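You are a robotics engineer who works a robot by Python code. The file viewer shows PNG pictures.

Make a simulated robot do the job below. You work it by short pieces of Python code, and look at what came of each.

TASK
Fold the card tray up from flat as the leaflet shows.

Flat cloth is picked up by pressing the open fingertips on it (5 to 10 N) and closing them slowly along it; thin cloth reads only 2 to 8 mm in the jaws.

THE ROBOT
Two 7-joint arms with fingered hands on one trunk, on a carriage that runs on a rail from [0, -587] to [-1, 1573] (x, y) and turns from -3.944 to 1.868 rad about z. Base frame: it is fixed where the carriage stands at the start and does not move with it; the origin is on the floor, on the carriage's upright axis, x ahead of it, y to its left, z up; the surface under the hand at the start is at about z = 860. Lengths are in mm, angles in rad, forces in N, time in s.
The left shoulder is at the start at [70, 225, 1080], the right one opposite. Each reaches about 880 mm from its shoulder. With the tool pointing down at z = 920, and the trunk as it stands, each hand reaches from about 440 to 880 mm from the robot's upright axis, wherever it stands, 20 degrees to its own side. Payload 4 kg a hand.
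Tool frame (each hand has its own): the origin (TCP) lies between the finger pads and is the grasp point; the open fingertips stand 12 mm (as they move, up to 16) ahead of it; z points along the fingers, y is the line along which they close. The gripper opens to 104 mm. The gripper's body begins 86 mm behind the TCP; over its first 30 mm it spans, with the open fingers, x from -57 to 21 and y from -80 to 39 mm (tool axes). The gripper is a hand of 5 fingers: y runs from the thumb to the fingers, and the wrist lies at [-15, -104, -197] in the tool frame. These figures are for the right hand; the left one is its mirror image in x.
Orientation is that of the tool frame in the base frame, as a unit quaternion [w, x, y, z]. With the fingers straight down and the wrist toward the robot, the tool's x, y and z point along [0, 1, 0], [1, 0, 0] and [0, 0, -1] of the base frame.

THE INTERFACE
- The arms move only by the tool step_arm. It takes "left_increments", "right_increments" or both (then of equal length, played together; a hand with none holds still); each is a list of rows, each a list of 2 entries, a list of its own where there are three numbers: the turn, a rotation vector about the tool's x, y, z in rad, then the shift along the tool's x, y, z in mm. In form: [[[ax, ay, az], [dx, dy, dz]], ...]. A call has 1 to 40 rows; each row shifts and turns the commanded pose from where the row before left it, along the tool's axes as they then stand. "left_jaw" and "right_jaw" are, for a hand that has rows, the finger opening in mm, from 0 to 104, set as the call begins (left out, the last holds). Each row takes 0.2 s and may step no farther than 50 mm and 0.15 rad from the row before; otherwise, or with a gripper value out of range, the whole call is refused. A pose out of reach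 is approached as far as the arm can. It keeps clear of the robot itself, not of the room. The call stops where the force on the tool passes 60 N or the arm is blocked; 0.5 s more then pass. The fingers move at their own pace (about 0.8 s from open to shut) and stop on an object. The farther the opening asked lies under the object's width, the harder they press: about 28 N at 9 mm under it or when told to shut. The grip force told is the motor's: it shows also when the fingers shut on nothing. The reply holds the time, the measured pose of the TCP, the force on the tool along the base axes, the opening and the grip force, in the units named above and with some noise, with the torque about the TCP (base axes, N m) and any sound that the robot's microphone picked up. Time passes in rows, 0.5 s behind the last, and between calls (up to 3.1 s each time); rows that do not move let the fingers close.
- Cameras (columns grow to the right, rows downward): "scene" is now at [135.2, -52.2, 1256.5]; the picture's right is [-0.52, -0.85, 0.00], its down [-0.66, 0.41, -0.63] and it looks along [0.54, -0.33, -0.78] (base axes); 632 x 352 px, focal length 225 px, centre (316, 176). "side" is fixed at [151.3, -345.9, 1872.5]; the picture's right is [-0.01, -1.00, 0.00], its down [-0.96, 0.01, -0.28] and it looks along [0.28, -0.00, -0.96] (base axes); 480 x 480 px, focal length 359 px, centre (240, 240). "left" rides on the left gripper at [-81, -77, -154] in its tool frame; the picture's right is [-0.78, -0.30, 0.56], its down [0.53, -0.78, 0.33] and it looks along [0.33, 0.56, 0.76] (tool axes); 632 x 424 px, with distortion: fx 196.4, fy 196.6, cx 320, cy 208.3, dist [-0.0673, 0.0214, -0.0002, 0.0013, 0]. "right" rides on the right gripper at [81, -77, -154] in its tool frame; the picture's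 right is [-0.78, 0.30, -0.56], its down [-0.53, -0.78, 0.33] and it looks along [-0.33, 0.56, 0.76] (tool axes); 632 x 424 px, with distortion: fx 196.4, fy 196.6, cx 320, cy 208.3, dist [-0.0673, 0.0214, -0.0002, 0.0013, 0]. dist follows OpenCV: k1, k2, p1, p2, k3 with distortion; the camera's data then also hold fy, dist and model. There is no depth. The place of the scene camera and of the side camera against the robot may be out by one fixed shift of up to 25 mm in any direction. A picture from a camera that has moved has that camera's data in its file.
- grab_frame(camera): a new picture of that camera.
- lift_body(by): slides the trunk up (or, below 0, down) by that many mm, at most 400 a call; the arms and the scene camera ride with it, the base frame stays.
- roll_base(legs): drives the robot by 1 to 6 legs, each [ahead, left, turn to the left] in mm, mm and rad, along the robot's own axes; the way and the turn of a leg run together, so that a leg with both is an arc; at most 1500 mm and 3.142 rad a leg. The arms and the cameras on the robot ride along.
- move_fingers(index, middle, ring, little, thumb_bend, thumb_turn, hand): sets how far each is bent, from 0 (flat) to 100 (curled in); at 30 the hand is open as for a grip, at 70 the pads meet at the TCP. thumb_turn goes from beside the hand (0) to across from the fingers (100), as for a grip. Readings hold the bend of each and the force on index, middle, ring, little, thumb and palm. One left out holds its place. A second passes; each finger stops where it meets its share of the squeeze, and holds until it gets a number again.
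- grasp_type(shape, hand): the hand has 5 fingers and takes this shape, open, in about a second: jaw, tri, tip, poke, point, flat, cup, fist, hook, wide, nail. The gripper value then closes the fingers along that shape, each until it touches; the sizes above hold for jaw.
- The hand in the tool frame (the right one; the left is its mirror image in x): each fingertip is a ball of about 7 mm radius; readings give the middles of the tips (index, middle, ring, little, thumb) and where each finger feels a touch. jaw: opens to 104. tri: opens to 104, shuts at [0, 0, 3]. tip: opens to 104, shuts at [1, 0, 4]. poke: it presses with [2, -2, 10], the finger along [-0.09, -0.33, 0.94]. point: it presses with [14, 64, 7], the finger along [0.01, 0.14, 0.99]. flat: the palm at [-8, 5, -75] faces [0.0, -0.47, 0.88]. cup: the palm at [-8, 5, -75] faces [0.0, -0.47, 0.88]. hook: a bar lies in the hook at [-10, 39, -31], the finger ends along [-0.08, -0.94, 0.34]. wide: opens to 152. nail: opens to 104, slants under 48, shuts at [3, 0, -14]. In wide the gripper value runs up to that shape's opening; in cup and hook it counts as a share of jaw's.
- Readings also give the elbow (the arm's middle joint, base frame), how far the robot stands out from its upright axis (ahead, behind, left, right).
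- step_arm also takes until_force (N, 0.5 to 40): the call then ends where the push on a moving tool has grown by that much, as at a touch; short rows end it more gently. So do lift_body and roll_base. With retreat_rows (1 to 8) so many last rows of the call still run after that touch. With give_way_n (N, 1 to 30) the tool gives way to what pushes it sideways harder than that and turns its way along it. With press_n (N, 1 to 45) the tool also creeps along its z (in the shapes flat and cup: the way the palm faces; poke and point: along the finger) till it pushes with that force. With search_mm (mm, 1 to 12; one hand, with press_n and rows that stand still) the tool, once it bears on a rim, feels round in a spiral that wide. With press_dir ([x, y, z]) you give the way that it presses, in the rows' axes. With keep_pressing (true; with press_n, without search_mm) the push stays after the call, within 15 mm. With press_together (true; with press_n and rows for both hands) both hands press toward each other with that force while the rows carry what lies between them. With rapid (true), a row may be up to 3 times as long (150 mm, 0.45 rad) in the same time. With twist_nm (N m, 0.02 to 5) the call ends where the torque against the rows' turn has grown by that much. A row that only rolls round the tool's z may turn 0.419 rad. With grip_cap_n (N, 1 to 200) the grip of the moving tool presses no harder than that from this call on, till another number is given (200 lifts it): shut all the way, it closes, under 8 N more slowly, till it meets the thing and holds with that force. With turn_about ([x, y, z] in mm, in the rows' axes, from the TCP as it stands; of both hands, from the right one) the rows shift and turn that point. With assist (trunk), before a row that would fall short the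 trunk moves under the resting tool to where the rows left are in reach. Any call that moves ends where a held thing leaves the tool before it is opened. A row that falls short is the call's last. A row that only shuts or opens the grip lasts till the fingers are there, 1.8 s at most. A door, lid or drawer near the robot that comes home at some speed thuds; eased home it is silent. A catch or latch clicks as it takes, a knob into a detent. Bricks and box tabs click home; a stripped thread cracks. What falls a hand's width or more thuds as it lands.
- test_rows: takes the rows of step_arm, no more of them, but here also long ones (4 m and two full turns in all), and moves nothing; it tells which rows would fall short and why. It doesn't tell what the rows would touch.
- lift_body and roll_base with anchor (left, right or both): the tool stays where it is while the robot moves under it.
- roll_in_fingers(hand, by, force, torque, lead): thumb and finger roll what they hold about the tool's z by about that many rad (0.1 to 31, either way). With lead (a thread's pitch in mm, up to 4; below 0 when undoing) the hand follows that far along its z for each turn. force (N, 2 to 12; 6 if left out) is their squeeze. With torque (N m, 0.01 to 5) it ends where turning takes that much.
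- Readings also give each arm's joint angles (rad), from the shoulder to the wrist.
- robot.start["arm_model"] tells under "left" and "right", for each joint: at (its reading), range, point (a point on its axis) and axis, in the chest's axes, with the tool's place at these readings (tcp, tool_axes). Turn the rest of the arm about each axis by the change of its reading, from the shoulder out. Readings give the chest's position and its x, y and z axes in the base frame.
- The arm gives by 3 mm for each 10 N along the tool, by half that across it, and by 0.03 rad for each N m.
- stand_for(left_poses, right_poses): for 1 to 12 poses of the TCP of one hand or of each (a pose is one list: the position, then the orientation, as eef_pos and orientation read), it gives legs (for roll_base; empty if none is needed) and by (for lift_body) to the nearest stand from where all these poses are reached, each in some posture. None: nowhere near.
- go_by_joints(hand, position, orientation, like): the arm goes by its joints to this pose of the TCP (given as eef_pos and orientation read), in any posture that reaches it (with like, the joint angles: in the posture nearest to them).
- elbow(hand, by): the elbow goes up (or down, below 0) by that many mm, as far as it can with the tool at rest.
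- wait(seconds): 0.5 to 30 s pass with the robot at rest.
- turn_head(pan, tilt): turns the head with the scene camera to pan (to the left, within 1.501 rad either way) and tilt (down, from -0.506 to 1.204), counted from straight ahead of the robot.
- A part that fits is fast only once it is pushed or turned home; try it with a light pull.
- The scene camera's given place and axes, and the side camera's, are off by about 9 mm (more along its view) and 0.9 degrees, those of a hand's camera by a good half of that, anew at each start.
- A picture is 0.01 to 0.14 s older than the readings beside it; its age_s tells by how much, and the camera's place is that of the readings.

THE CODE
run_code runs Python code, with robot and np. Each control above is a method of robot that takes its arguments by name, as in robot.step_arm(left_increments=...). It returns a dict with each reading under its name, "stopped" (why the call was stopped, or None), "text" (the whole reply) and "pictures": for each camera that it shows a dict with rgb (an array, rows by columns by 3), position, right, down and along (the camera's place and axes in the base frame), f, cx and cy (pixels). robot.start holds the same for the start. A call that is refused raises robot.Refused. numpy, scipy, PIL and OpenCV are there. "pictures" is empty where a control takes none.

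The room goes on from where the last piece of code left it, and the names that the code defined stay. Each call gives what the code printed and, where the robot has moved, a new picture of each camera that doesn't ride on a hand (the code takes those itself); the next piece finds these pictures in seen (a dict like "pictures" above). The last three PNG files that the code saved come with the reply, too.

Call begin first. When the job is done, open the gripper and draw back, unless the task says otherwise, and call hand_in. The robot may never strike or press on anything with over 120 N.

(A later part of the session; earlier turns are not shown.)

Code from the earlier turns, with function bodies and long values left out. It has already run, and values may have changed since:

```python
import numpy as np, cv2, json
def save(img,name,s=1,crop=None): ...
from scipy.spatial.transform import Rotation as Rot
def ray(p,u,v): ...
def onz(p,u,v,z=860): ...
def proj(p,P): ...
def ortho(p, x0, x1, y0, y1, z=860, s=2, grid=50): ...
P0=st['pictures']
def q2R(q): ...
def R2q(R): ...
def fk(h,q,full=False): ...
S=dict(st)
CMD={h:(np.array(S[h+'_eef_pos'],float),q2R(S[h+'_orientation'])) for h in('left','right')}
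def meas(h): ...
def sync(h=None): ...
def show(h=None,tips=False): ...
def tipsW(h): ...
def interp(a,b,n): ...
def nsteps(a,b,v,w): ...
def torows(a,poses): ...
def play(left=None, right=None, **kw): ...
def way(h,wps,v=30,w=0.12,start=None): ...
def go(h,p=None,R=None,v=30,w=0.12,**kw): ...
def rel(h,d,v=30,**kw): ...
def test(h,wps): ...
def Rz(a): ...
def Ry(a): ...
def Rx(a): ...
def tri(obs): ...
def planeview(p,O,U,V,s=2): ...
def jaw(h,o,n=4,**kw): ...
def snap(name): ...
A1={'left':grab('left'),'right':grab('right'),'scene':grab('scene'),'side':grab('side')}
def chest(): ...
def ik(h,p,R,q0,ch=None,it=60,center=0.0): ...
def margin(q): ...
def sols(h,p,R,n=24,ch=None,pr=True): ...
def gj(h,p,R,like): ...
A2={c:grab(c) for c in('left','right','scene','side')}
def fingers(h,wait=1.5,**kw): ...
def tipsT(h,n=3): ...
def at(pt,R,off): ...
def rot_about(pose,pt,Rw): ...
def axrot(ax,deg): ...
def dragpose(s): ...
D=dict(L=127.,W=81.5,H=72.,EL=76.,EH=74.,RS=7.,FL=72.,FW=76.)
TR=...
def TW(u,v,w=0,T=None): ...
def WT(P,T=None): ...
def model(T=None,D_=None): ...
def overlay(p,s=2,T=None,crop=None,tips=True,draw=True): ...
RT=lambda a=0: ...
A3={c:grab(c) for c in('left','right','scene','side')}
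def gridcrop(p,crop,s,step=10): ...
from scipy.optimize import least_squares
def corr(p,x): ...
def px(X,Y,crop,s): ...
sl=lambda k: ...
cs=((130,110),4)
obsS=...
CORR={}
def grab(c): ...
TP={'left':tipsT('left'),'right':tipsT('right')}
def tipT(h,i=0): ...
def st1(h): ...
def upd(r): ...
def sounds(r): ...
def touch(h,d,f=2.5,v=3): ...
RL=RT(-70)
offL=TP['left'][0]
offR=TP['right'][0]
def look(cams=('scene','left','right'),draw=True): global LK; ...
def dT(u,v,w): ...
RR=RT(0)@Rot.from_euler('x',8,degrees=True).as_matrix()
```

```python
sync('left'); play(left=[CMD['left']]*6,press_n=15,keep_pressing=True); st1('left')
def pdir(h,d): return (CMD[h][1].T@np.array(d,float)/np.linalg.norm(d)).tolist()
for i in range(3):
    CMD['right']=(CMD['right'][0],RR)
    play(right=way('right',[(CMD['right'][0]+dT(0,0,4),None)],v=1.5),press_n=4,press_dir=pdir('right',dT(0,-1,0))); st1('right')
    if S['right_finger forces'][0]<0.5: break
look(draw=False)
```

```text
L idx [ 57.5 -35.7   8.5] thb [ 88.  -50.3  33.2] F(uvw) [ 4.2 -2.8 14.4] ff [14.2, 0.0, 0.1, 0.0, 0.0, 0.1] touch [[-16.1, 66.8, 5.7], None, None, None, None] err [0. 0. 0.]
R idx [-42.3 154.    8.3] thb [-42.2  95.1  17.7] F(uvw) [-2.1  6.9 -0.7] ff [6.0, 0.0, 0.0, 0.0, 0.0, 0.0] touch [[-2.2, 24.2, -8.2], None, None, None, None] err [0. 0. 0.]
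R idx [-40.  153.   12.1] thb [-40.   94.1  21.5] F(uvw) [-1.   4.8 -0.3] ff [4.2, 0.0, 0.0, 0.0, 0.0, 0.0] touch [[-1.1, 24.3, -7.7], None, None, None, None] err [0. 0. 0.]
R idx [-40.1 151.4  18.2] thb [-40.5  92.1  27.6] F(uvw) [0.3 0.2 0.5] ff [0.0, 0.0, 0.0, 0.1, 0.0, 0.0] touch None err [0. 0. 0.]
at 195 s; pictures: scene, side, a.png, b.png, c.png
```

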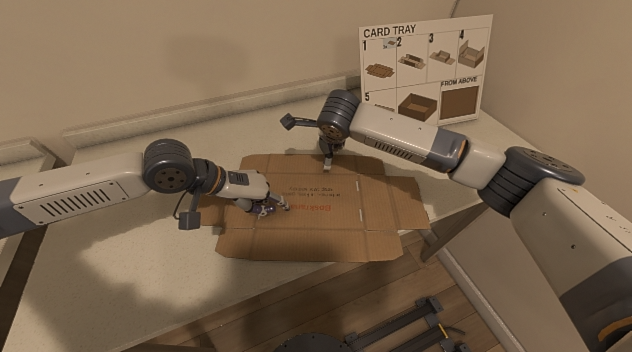

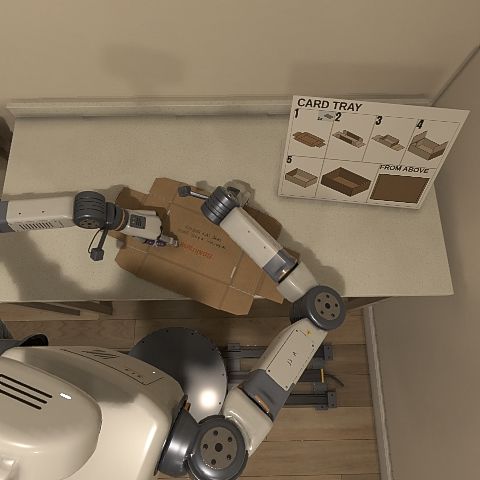

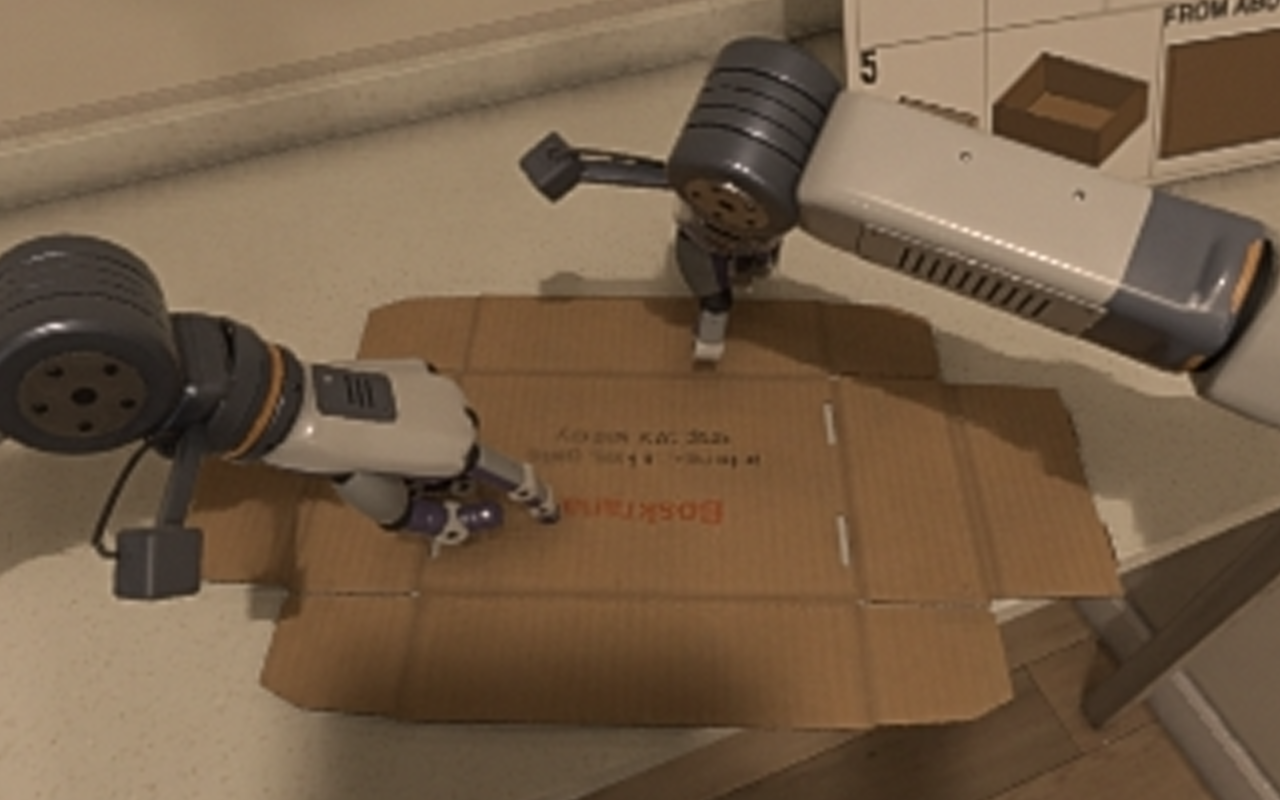

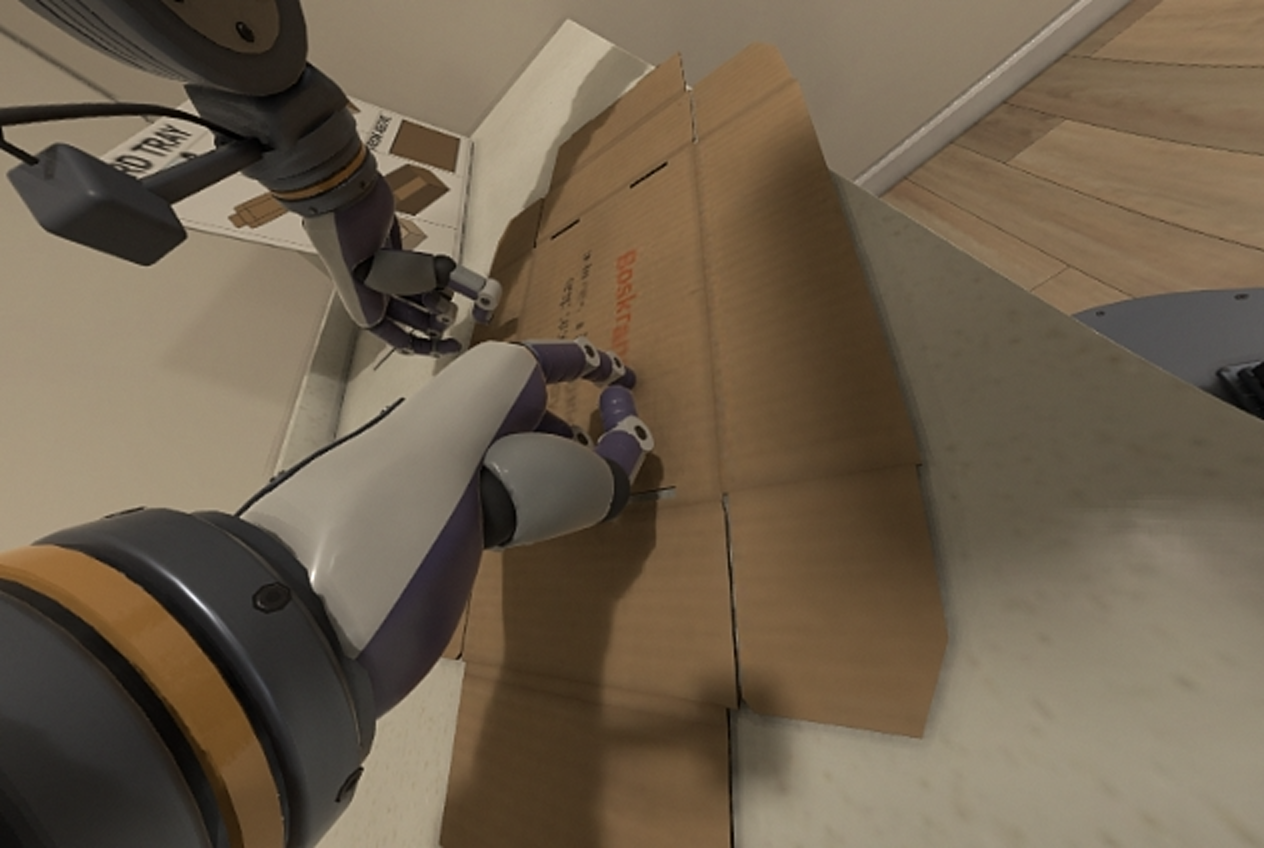

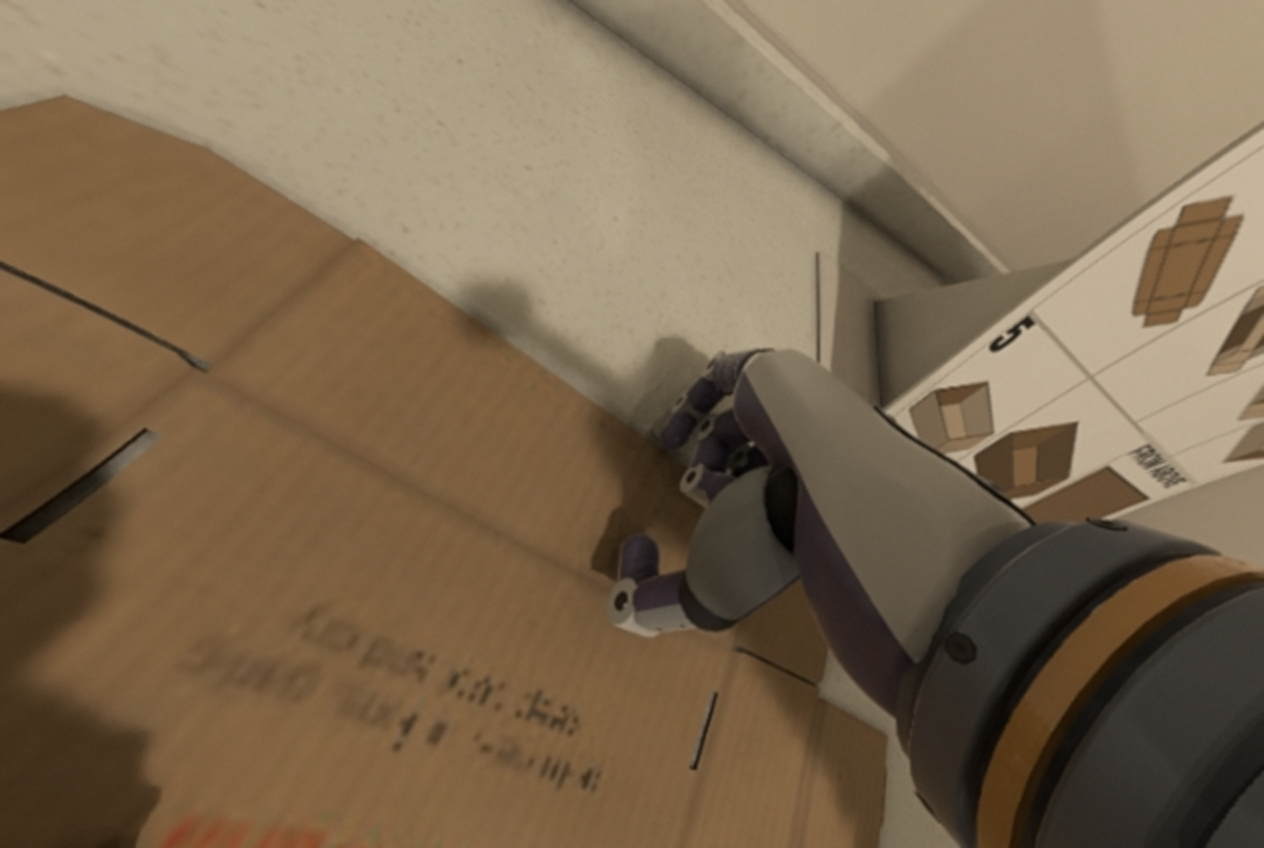

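```python
from scipy import ndimage as ndi
def edgepts(T,names=None,step=8):
    M=model(T); out=[]
    for k,v in M.items():
        if k.startswith('slot') or k=='base' or (names and k not in names): continue
        n=len(v)
        if k in('far','near'): E=[1]
        elif k[0]=='e' and k[1] in 'FN': E=[1,2,3,4]
        elif k.startswith('end'): E=[0,2]
        elif k.startswith('r1'): E=[]
        else: E=[0,1,2]
        for i in E:
            a,b=v[i],v[(i+1)%n]; m=max(2,int(round(np.linalg.norm(b-a)/step+1e-3)))
            out.append((k,i,m))
    return out
def samp(T,spec):
    M=model(T); X=[];Tn=[];K=[]
    for k,i,m in spec:
        v=M[k]; a,b=v[i],v[(i+1)%len(v)]; t=(np.arange(m)+.5)/m
        X.append(a+(b-a)*t[:,None]); Tn.append(np.tile((b-a)/np.linalg.norm(b-a),(m,1))); K+=[k]*m
    return np.vstack(X),np.vstack(Tn),np.array(K),M
def visible(p,X,K,M):
    o=np.array(p['position']); d=X-o; vis=(d@p['along'])>0.45*np.linalg.norm(d,axis=1)
    for k,v in M.items():
        if k.startswith('slot'): continue
        n=np.cross(v[1]-v[0],v[2]-v[1]); n/=np.linalg.norm(n)
        den=d@n; t=((v[0]-o)@n)/np.where(abs(den)<1e-6,1e-6,den); Q=o+d*t[:,None]
        ins=np.ones(len(X),bool)
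        for i in range(len(v)): ins&=(np.cross(v[(i+1)%len(v)]-v[i],Q-v[i])@n)>0
        vis&=~(ins&(t>0)&((1-t)*np.linalg.norm(d,axis=1)>5)&(K!=k))
    return vis
def feat(p):
    a=cv2.GaussianBlur(p['rgb'].astype(np.float32),(0,0),0.7)+4
    red=(a[...,0]-a[...,1])/(a[...,0]+a[...,1]); blu=(a[...,1]-a[...,2])/(a[...,1]+a[...,2])
    return red,np.log(a.sum(2)),blu
def fit(pics,keys=('x','y','yaw'),names=None,rng=(6,4,3,2),pr=True,T0=None,commit=True):
    T=dict(T0 or TR); F=[feat(p) for p in pics]; spec=edgepts(T,names)
    for R_ in rng:
        X,Tn,K,M=samp(T,spec); ob=[]
        for p,(red,lum,blu) in zip(pics,F):
            vis=visible(p,X,K,M); uv=proj(p,X); t=proj(p,X+Tn)-uv; t/=np.linalg.norm(t,axis=1)[:,None]+1e-9; n=np.c_[-t[:,1],t[:,0]]
            h,w=red.shape; vis&=(uv[:,0]>R_+3)&(uv[:,0]<w-R_-4)&(uv[:,1]>R_+3)&(uv[:,1]<h-R_-4)
            idx=np.where(vis)[0]
            if not len(idx): ob.append((idx,None,None)); continue
            s=np.arange(-R_,R_+.01,.25); Q=uv[idx,None]+n[idx,None]*s[None,:,None]
            g=lambda I,d:ndi.map_coordinates(I,[(Q+d*n[idx,None])[...,1],(Q+d*n[idx,None])[...,0]],order=1,mode='nearest')
            sc=abs(g(red,.8)-g(red,-.8))/0.04+abs(g(lum,.8)-g(lum,-.8))/0.25
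            card=lambda d:(g(red,d)>0.105)&(g(blu,d)>0.12)
            sc*=(card(2)|card(-2)); j=sc.argmax(1); good=sc.max(1)>0.45
            ob.append((idx[good],Q[np.arange(len(idx)),j][good],n[idx][good]))
        x0=np.array([T[k] for k in keys])
        def f(x):
            T2=dict(T); T2.update(zip(keys,x)); X2=samp(T2,spec)[0]
            return np.concatenate([((proj(p,X2[i])-q)*n).sum(1) for p,(i,q,n) in zip(pics,ob) if len(i)]+[(x-x0)*0.02])
        s=least_squares(f,x0,loss='cauchy',f_scale=0.8,diff_step=None,x_scale=1.0); T.update(zip(keys,map(float,s.x)))
    if pr: print('fit',{k:round(T[k],1) for k in keys},'n',len(s.fun),'med',round(float(np.median(abs(s.fun))),2))
    if commit: TR.update(T)
    return T
for c in LK: fit([LK[c]],commit=False)
fit(list(LK.values()))
```

```text
fit {'x': 433.4, 'y': -249.0, 'yaw': -22.5} n 228 med 0.78
fit {'x': 430.4, 'y': -257.3, 'yaw': -22.3} n 170 med 0.58
fit {'x': 434.0, 'y': -249.6, 'yaw': -22.7} n 86 med 0.54
fit {'x': 433.8, 'y': -249.5, 'yaw': -22.6} n 493 med 0.98
at 195 s; pictures: none, as the robot has not moved
```

```python
TR_now=dict(TR)
sets=[(c,A[c]) for A in(P0,A1,A2,A3) for c in('left','right','scene','side')]
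T=dict(TR); T.update(x=437.5,y=-249.5,yaw=-21.5)
CC={'left':np.zeros(6),'right':np.zeros(6),'scene':CORR['scene'].copy(),'side':CORR['side'].copy()}
dk=['L','W','H','EL','FL','FW']; Fs=[feat(p) for c,p in sets]; spec=edgepts(T,step=10)
def slotpts(T):
    M=model(T); return np.array([M[k].mean(0) for k in M if k.startswith('slot')])
def search(p,F,X,Tn,K,M,R_):
    red,lum,blu=F
    vis=visible(p,X,K,M); uv=proj(p,X); t=proj(p,X+Tn)-uv; t/=np.linalg.norm(t,axis=1)[:,None]+1e-9; n=np.c_[-t[:,1],t[:,0]]
    h,w=red.shape; vis&=(uv[:,0]>R_+3)&(uv[:,0]<w-R_-4)&(uv[:,1]>R_+3)&(uv[:,1]<h-R_-4); idx=np.where(vis)[0]
    s=np.arange(-R_,R_+.01,.25); Q=uv[idx,None]+n[idx,None]*s[None,:,None]
    g=lambda I,d:ndi.map_coordinates(I,[(Q+d*n[idx,None])[...,1],(Q+d*n[idx,None])[...,0]],order=1,mode='nearest')
    sc=abs(g(red,.8)-g(red,-.8))/0.04+abs(g(lum,.8)-g(lum,-.8))/0.25
    card=lambda d:(g(red,d)>0.105)&(g(blu,d)>0.12)
    sc*=(card(2.5)^card(-2.5)); j=sc.argmax(1); good=sc.max(1)>0.45
    return idx[good],Q[np.arange(len(idx)),j][good],n[idx][good]
cams=list(CC)
XS=np.array([o[0] for o in obsS[-4:]]); US=np.array([px(o[1],o[2],*cs) for o in obsS[-4:]])
for R_ in(5,3,2):
    X,Tn,K,M=samp(T,spec); ob=[search(corr(p,CC[c]),F,X,Tn,K,M,R_) for (c,p),F in zip(sets,Fs)]
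    x0=np.r_[T['x'],T['y'],T['yaw'],[D[k] for k in dk],np.concatenate([CC[c] for c in cams])]
    def f(x):
        T2=dict(T,x=x[0],y=x[1],yaw=x[2]); D.update(zip(dk,x[3:9])); X2=samp(T2,spec)[0]; r=[]
        for (c,p),(i,q,n) in zip(sets,ob):
            k=9+6*cams.index(c); r.append(((proj(corr(p,x[k:k+6]),X2[i])-q)*n).sum(1)*0.4)
        for j,c in enumerate(cams):
            sg=(3,0.006) if j<2 else (15,0.016); r+=[x[9+6*j:12+6*j]/sg[0]*0.5,x[12+6*j:15+6*j]/sg[1]*0.5]
        r.append((proj(corr(A3['scene'],x[21:27]),XS)-US).ravel())
        return np.concatenate(r)
    s=least_squares(f,x0,loss='soft_l1',f_scale=0.4,x_scale='jac'); x=s.x; f(x)
    T.update(x=x[0],y=x[1],yaw=x[2]); CC={c:x[9+6*j:15+6*j] for j,c in enumerate(cams)}
    print(np.round(x[:9],1),np.median(abs(s.fun))/0.4,len(s.fun))
for c in CC: print(c,np.round(CC[c],3).tolist())
```

```text
[ 435.4 -245.9  -22.1  113.7   80.8   73.3   89.2   84.9   77.2] 0.3236947207714795 2142
[ 435.4 -245.9  -22.1  110.3   80.5   73.8   92.6   88.3   77.5] 0.2974753008872988 2099
[ 435.5 -245.9  -22.1  109.4   80.8   73.5   93.6   89.3   77.5] 0.28698852024842586 2047
left [1.805, 1.207, 4.142, 0.004, -0.001, 0.008]
right [-2.965, -4.259, -2.304, -0.008, -0.003, -0.001]
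scene [3.145, 1.056, 18.296, -0.007, 0.005, -0.001]
side [7.284, 0.377, 21.345, -0.005, 0.007, 0.006]
at 195 s; pictures: none, as the robot has not moved
```

```python
D.update(L=127.,EL=76.,FL=71.7,W=81.,H=73.3,FW=77.)
CORR.update(CC)
fit([grab(c) for c in('scene','left','right','side')])
RR=RT(30)@Rot.from_euler('x',6,degrees=True).as_matrix()
go('right',*at(TW(-5,172,20),RR,offR),v=10)
touch('right',[0,0,-20],2,v=2); CMD['right']=(CMD['right'][0],RR)
play(right=[CMD['right']]*6,press_n=4); st1('right'); print(S['right_fingertips'][0])
def Ft(h): return (np.array(S[h+'_contact_force'])@Rz(TR['yaw']))[[1,0,2]]
for i in range(7):
    CMD['right']=(CMD['right'][0],RR)
    play(right=way('right',[(CMD['right'][0]+dT(0,-4,0),None)],v=2),press_n=4); st1('right')
    if Ft('right')[1]>5 or tipT('right')[1]<148: break
look(('right',),draw=False)
```

```text
fit {'x': 434.1, 'y': -247.1, 'yaw': -22.9} n 697 med 0.53
STOPPED stopped in row 9 (right hand): the force on the tool changed by as much as was asked; the commanded pose now lies on the row's line, as far along as the tool got
R idx [ -1.7 171.3   5.6] thb [-32.5 119.   13. ] F(uvw) [ 1.3 -1.4  4. ] ff [3.6, 0.0, 0.0, 0.0, 0.1, 0.1] touch [[4.7, 26.5, -7.3], None, None, None, None] err [0. 0. 0.]
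[1.5, 30.3, -13.7]
R idx [ -1.4 169.6   6.4] thb [-32.2 117.2  13.4] F(uvw) [-0.3  1.2  4.4] ff [3.9, 0.0, 0.0, 0.1, 0.0, 0.1] touch [[3.7, 27.0, -6.4], None, None, None, None] err [0. 0. 0.]
R idx [ -2.1 164.6   6.8] thb [-32.9 112.3  14. ] F(uvw) [0.1 2.2 3. ] ff [3.1, 0.1, 0.1, 0.1, 0.1, 0.0] touch [[5.4, 26.0, -6.3], None, None, None, None] err [0. 0. 0.]
R idx [ -2.  159.9   6.5] thb [-31.8 107.8  13.2] F(uvw) [-0.1  2.2  4.1] ff [4.2, 0.0, 0.1, 0.0, 0.1, 0.0] touch [[5.5, 25.0, -7.2], None, None, None, None] err [0. 0. 0.]
R idx [ -3.7 157.4   6.9] thb [-34.2 104.5  14.1] F(uvw) [-0.2  3.6  5. ] ff [6.2, 0.0, 0.0, 0.0, 0.0, 0.0] touch [[3.8, 28.9, -6.8], None, None, None, None] err [0. 0. 0.]
R idx [ -3.5 157.5   6.3] thb [-34.3 103.8  14. ] F(uvw) [-1.4  7.   3.3] ff [10.7, 0.0, 0.0, 0.0, 0.0, 0.0] touch [[3.3, 28.1, -6.8], None, None, None, None] err [0. 0. 0.]
at 206 s; pictures: scene, side, a.png
```

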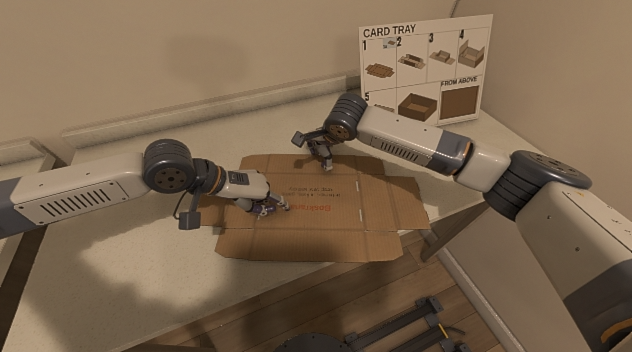

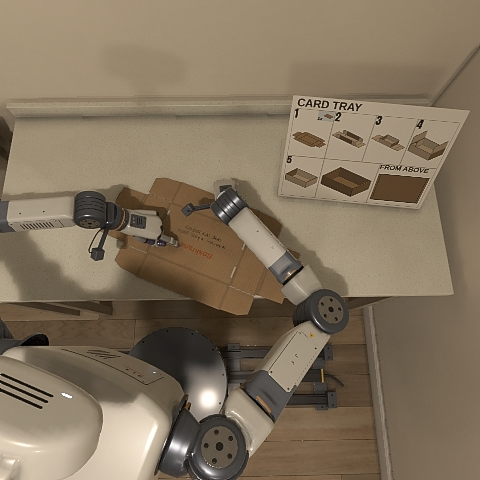

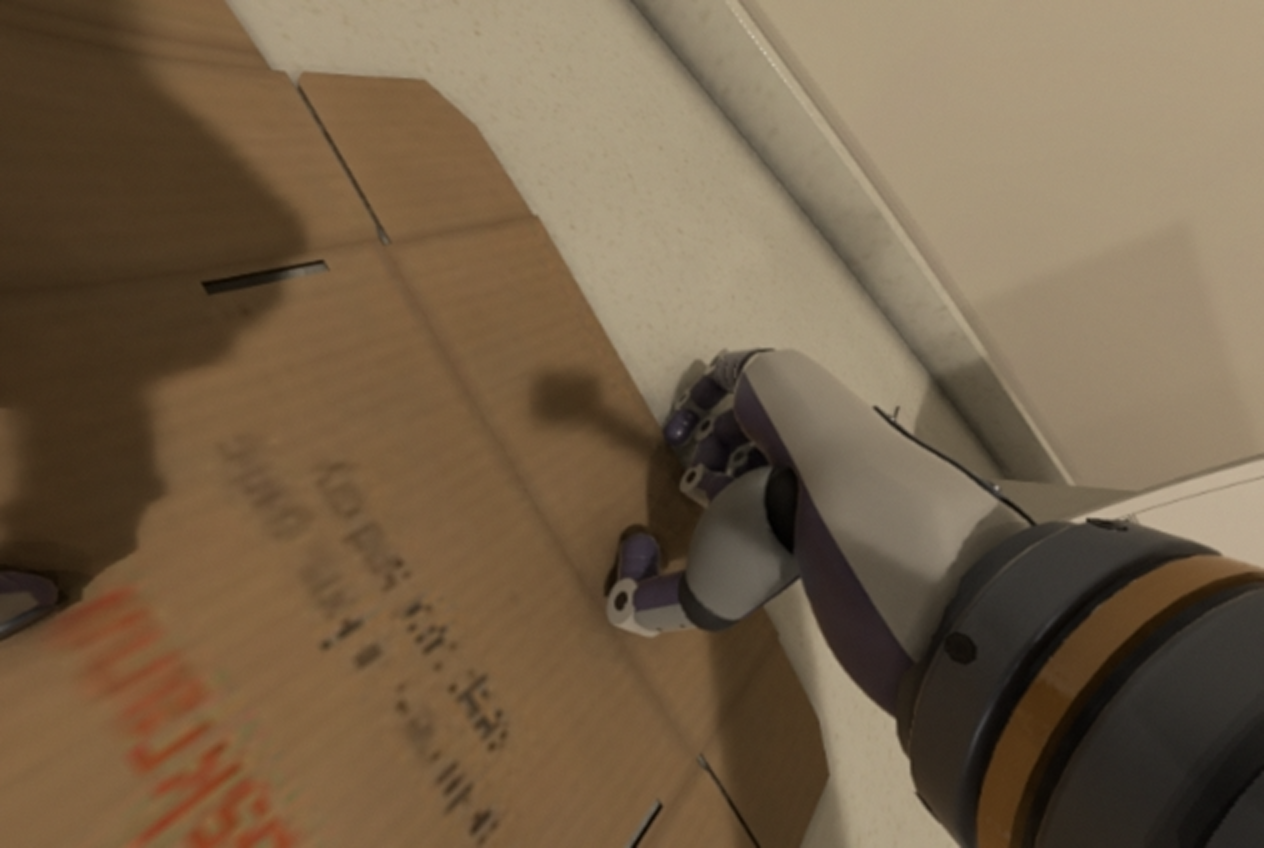

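```python
NAIL=np.array([4.5,26.,-7.])
def scoop(h,lift,rot,f,d,n=3,nail=NAIL):
    p,R=CMD[h]; pt=p+R@nail
    b=rot_about((p,R),pt,axrot(R[:,0],rot)); b=(b[0]+np.array([0,0,lift]),b[1])
    ps=[]
    for i in range(n):
        c=rot_about((p,R),pt,axrot(R[:,0],rot*(i+1)/n)); ps.append((c[0]+np.array([0,0,lift*(i+1)/n]),c[1]))
    r=play(**{h:ps},press_n=f,press_dir=pdir(h,d)); CMD[h]=(CMD[h][0],b[1]); return r
for i in range(6):
    scoop('right',3,5,6,dT(0,-1,0)); st1('right')
    if Ft('right')[1]<2: break
look(('right','left'),draw=False)
```

```text
R idx [ -2.9 157.7   6.6] thb [-32.9 105.9  20.7] F(uvw) [-0.5  8.7 -1.3] ff [10.8, 0.0, 0.0, 0.0, 0.0, 0.0] touch [[2.1, 26.8, -8.0], None, None, None, None] err [0. 0. 0.]
R idx [ -6.1 156.5   9.1] thb [-33.6 107.3  25.8] F(uvw) [-1.5  6.8 -0.7] ff [9.2, 0.1, 0.1, 0.0, 0.1, 0.0] touch [[3.4, 23.9, -9.4], None, None, None, None] err [0. 0. 0.]
R idx [ -5.3 156.3  12.4] thb [-32.7 108.2  34.3] F(uvw) [-2.7  5.5 -1.1] ff [7.2, 0.0, 0.0, 0.0, 0.0, 0.0] touch [[2.8, 25.8, -9.1], None, None, None, None] err [0. 0. 0.]
R idx [ -4.5 156.2  13.5] thb [-31.4 108.9  41. ] F(uvw) [-1.2  3.1 -1.1] ff [5.9, 0.0, 0.1, 0.0, 0.1, 0.1] touch [[1.5, 25.5, -7.8], None, None, None, None] err [0. 0. 0.]
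R idx [ -4.8 155.   14.6] thb [-30.2 110.   46.8] F(uvw) [-2.   5.3 -1. ] ff [6.6, 0.1, 0.0, 0.0, 0.1, 0.0] touch [[0.0, 27.2, -7.5], None, None, None, None] err [0. 0. 0.]
R idx [ -4.9 155.7  18. ] thb [-28.8 113.1  54.4] F(uvw) [-1.9  5.8 -2.8] ff [8.0, 0.0, 0.0, 0.0, 0.0, 0.0] touch [[1.3, 27.1, -8.6], None, None, None, None] err [0. 0. 0.]
at 212 s; pictures: scene, side, a.png, b.png
```

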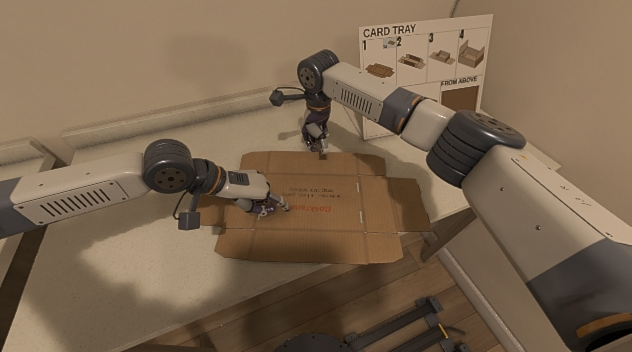

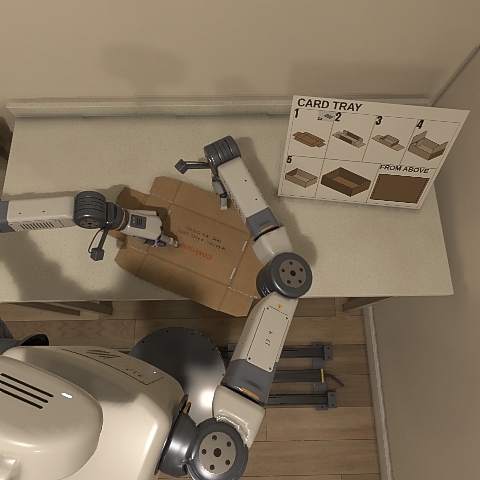

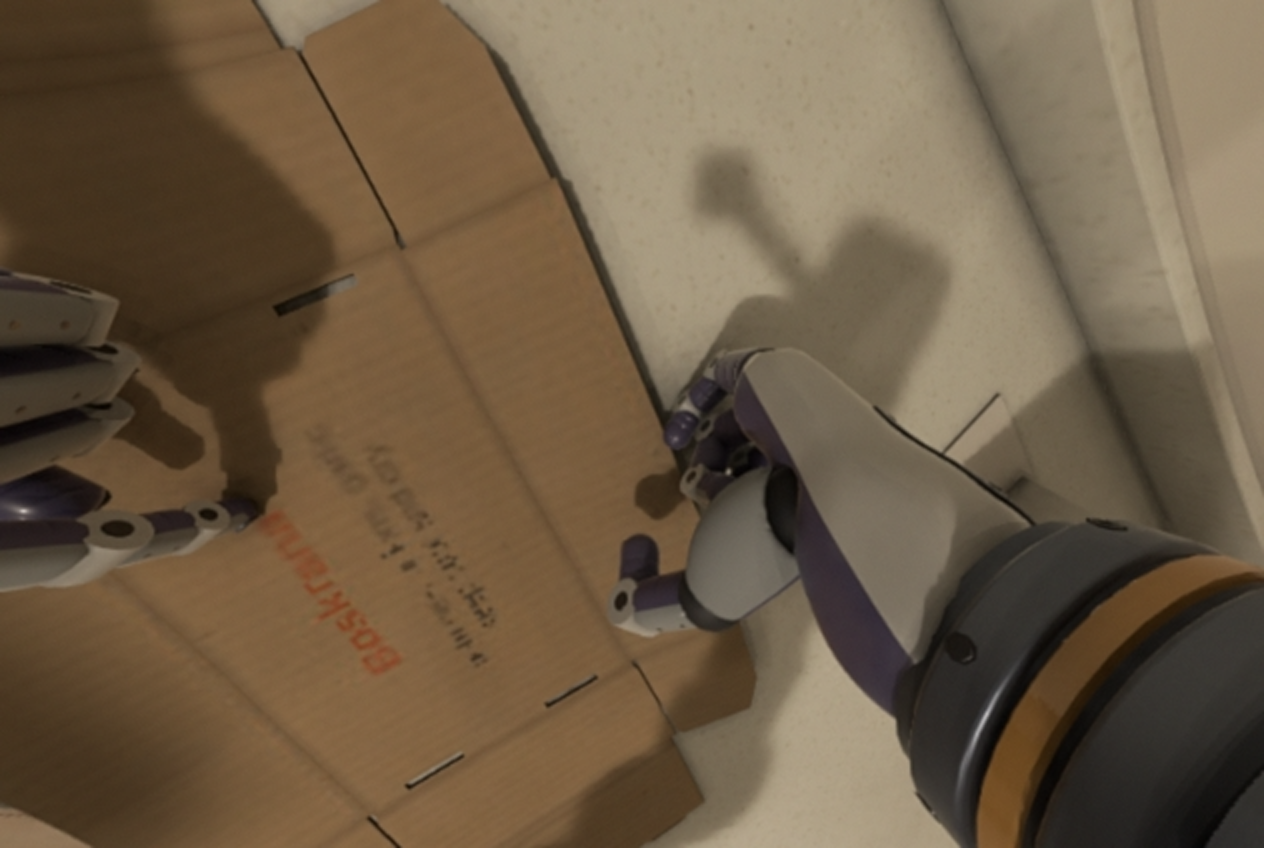

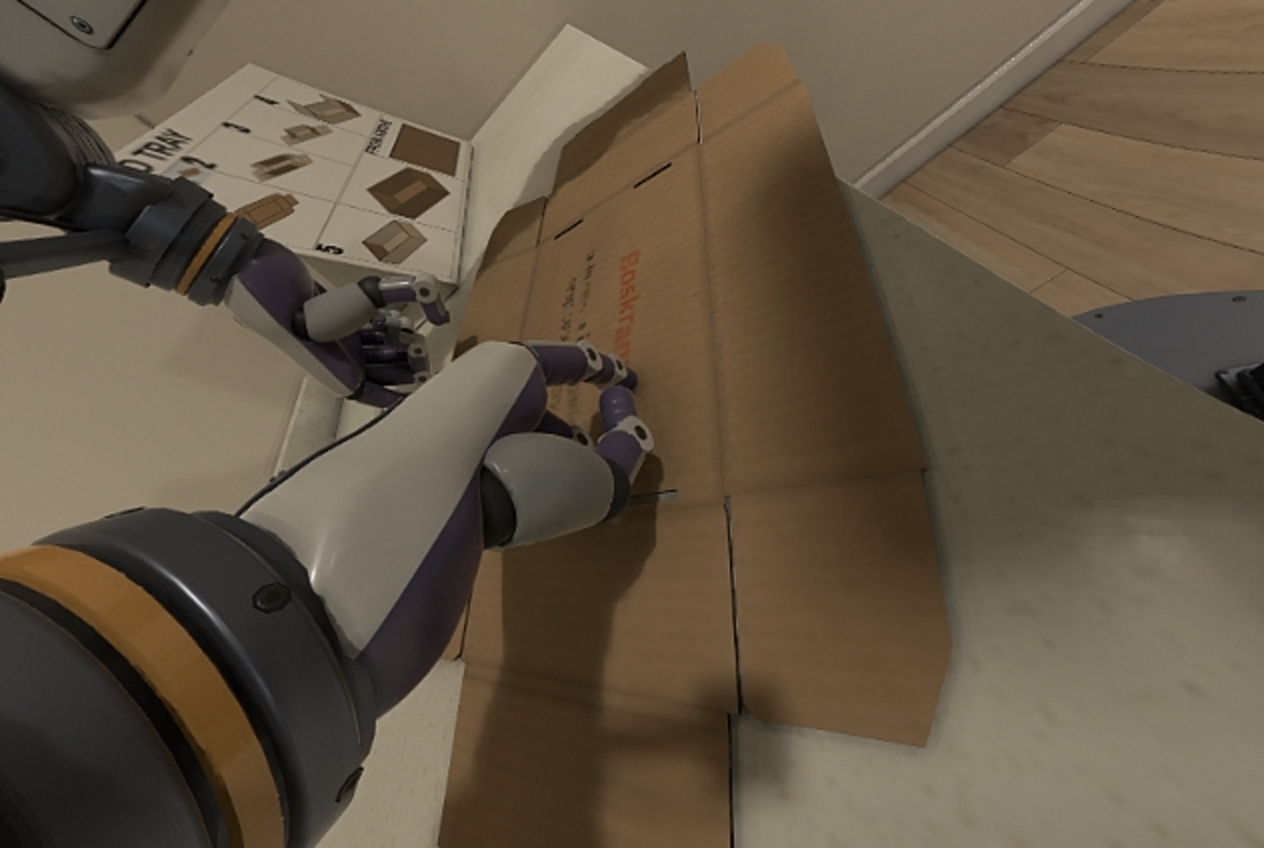

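```python
TR['far']=10.
fit([grab(c) for c in('scene','left','right','side')],keys=('x','y','yaw','far'))
def arc_about(h,pt,ax,deg,n):
    return [rot_about(CMD[h],pt,axrot(ax,deg*(i+1)/n)) for i in range(n)]
hinge=TW(0,D['W'],-1); ax=dT(-1,0,0)
for i in range(7):
    p,R=CMD['right']; nl=WT(p+R@NAIL); d=np.array([D['W']-nl[1],-1-nl[2]])
    ps=arc_about('right',hinge,ax,6.5,4)
    play(right=ps,press_n=4.5,press_dir=pdir('right',dT(0,*d))); CMD['right']=(CMD['right'][0],ps[-1][1])
    p,R=CMD['right']; nl=WT(p+R@NAIL); th=np.arctan2(nl[2]+1,nl[1]-D['W']); F=Ft('right')
    print('th %.1f r %.1f Fr %.1f Ft %.1f'%(np.degrees(th),np.hypot(nl[2]+1,nl[1]-D['W']),F[1]*np.cos(th)+F[2]*np.sin(th),-F[1]*np.sin(th)+F[2]*np.cos(th)),S['right_finger forces'],S['right_touch'])
    if S['right_finger forces'][0]<0.4: break
look(('right',),draw=False)
```

```text
fit {'x': 431.4, 'y': -246.7, 'yaw': -23.6, 'far': 11.2} n 731 med 0.5
th 19.0 r 71.6 Fr 4.1 Ft -4.7 [8.6, 0.0, 0.0, 0.1, 0.0, 0.1] [[0.8, 26.2, -8.3], None, None, None, None]
th 26.0 r 72.1 Fr 3.3 Ft -5.3 [8.5, 0.0, 0.0, 0.0, 0.0, 0.1] [[0.7, 25.9, -7.8], None, None, None, None]
th 32.1 r 70.7 Fr 2.4 Ft -4.1 [8.3, 0.1, 0.0, 0.0, 0.0, 0.0] [[1.0, 26.1, -8.3], None, None, None, None]
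th 39.0 r 71.6 Fr 2.7 Ft -4.8 [7.8, 0.1, 0.0, 0.0, 0.0, 0.0] [[0.5, 26.3, -9.2], None, None, None, None]
th 45.5 r 70.4 Fr 2.9 Ft -3.2 [6.9, 0.1, 0.0, 0.0, 0.1, 0.0] [[1.3, 26.3, -8.2], None, None, None, None]
th 52.7 r 72.4 Fr 3.6 Ft -5.0 [7.6, 0.1, 0.1, 0.0, 0.0, 0.1] [[0.8, 26.7, -7.7], None, None, None, None]
th 60.3 r 71.1 Fr 2.8 Ft -3.7 [6.9, 0.1, 0.1, 0.0, 0.0, 0.0] [[0.6, 25.8, -9.5], None, None, None, None]
at 221 s; pictures: scene, side, a.png
```

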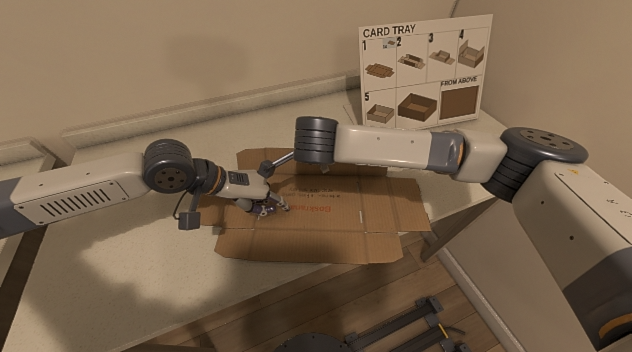

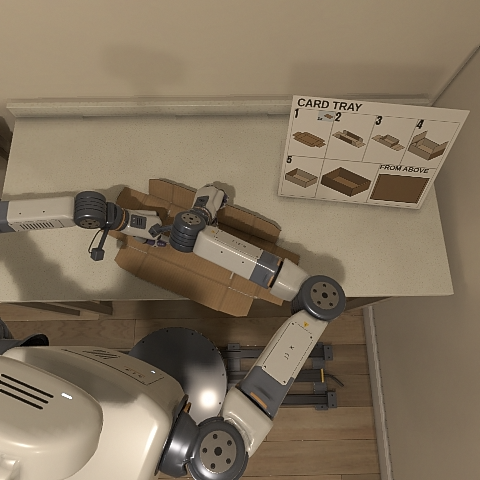

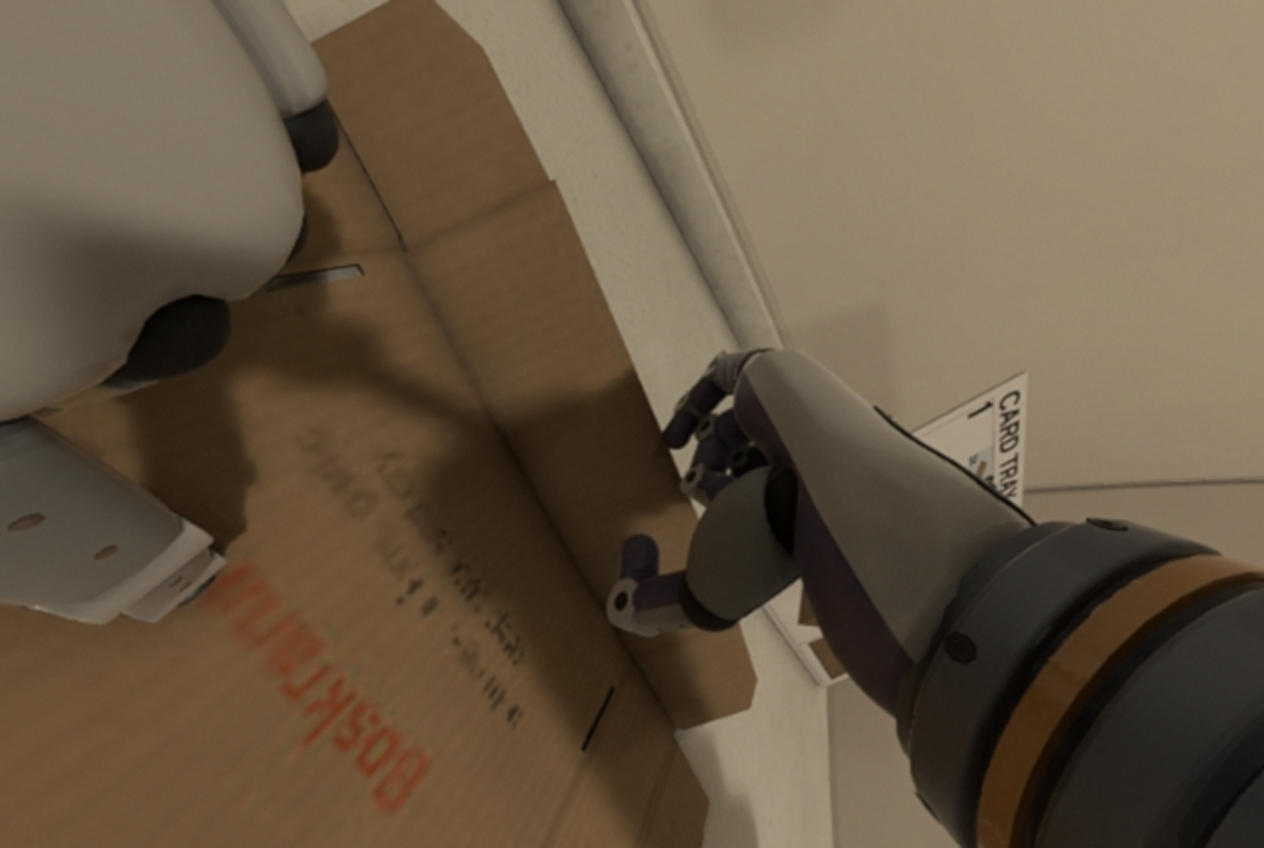

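```python
ps=arc_about('right',hinge,ax,-14,6); ps=[(p+dT(0,np.cos(.85),np.sin(.85))*(i+1)*0.3,R) for i,(p,R) in enumerate(ps)]
play(right=ps); st1('right')
rel('right',dT(0,8,10),v=4); st1('right')
RR=RT(0)@Rot.from_euler('x',10,degrees=True).as_matrix()
go('right',*at(TW(-30,165,75),RR,offR),v=10,w=0.08); st1('right')
TR['far']=45.
fit([grab(c) for c in('scene','left','right','side')],keys=('x','y','yaw','far'),rng=(10,6,4,3,2))
look(('right','left'))
```

```text
R idx [  1.  133.9  58.7] thb [-23.3  79.7  67.7] F(uvw) [-0.8  3.3  0.5] ff [4.2, 0.0, 0.1, 0.1, 0.0, 0.0] touch [[2.3, 25.8, -8.9], None, None, None, None] err [-1.1  2.3  0. ]
R idx [  2.2 141.6  69.7] thb [-22.5  87.6  79. ] F(uvw) [ 1.   0.2 -0.2] ff [0.0, 0.1, 0.0, 0.2, 0.0, 0.0] touch None err [-0.9  3.3  1.1]
R idx [-27.2 162.4  73.6] thb [-27.5 103.5  85.5] F(uvw) [0.2 0.2 0.3] ff [0.0, 0.0, 0.0, 0.0, 0.0, 0.0] touch None err [-1.4  2.9 -1.1]
fit {'x': 431.0, 'y': -246.9, 'yaw': -23.5, 'far': 31.3} n 731 med 0.5
at 227 s; pictures: scene, side, a.png, b.png
```

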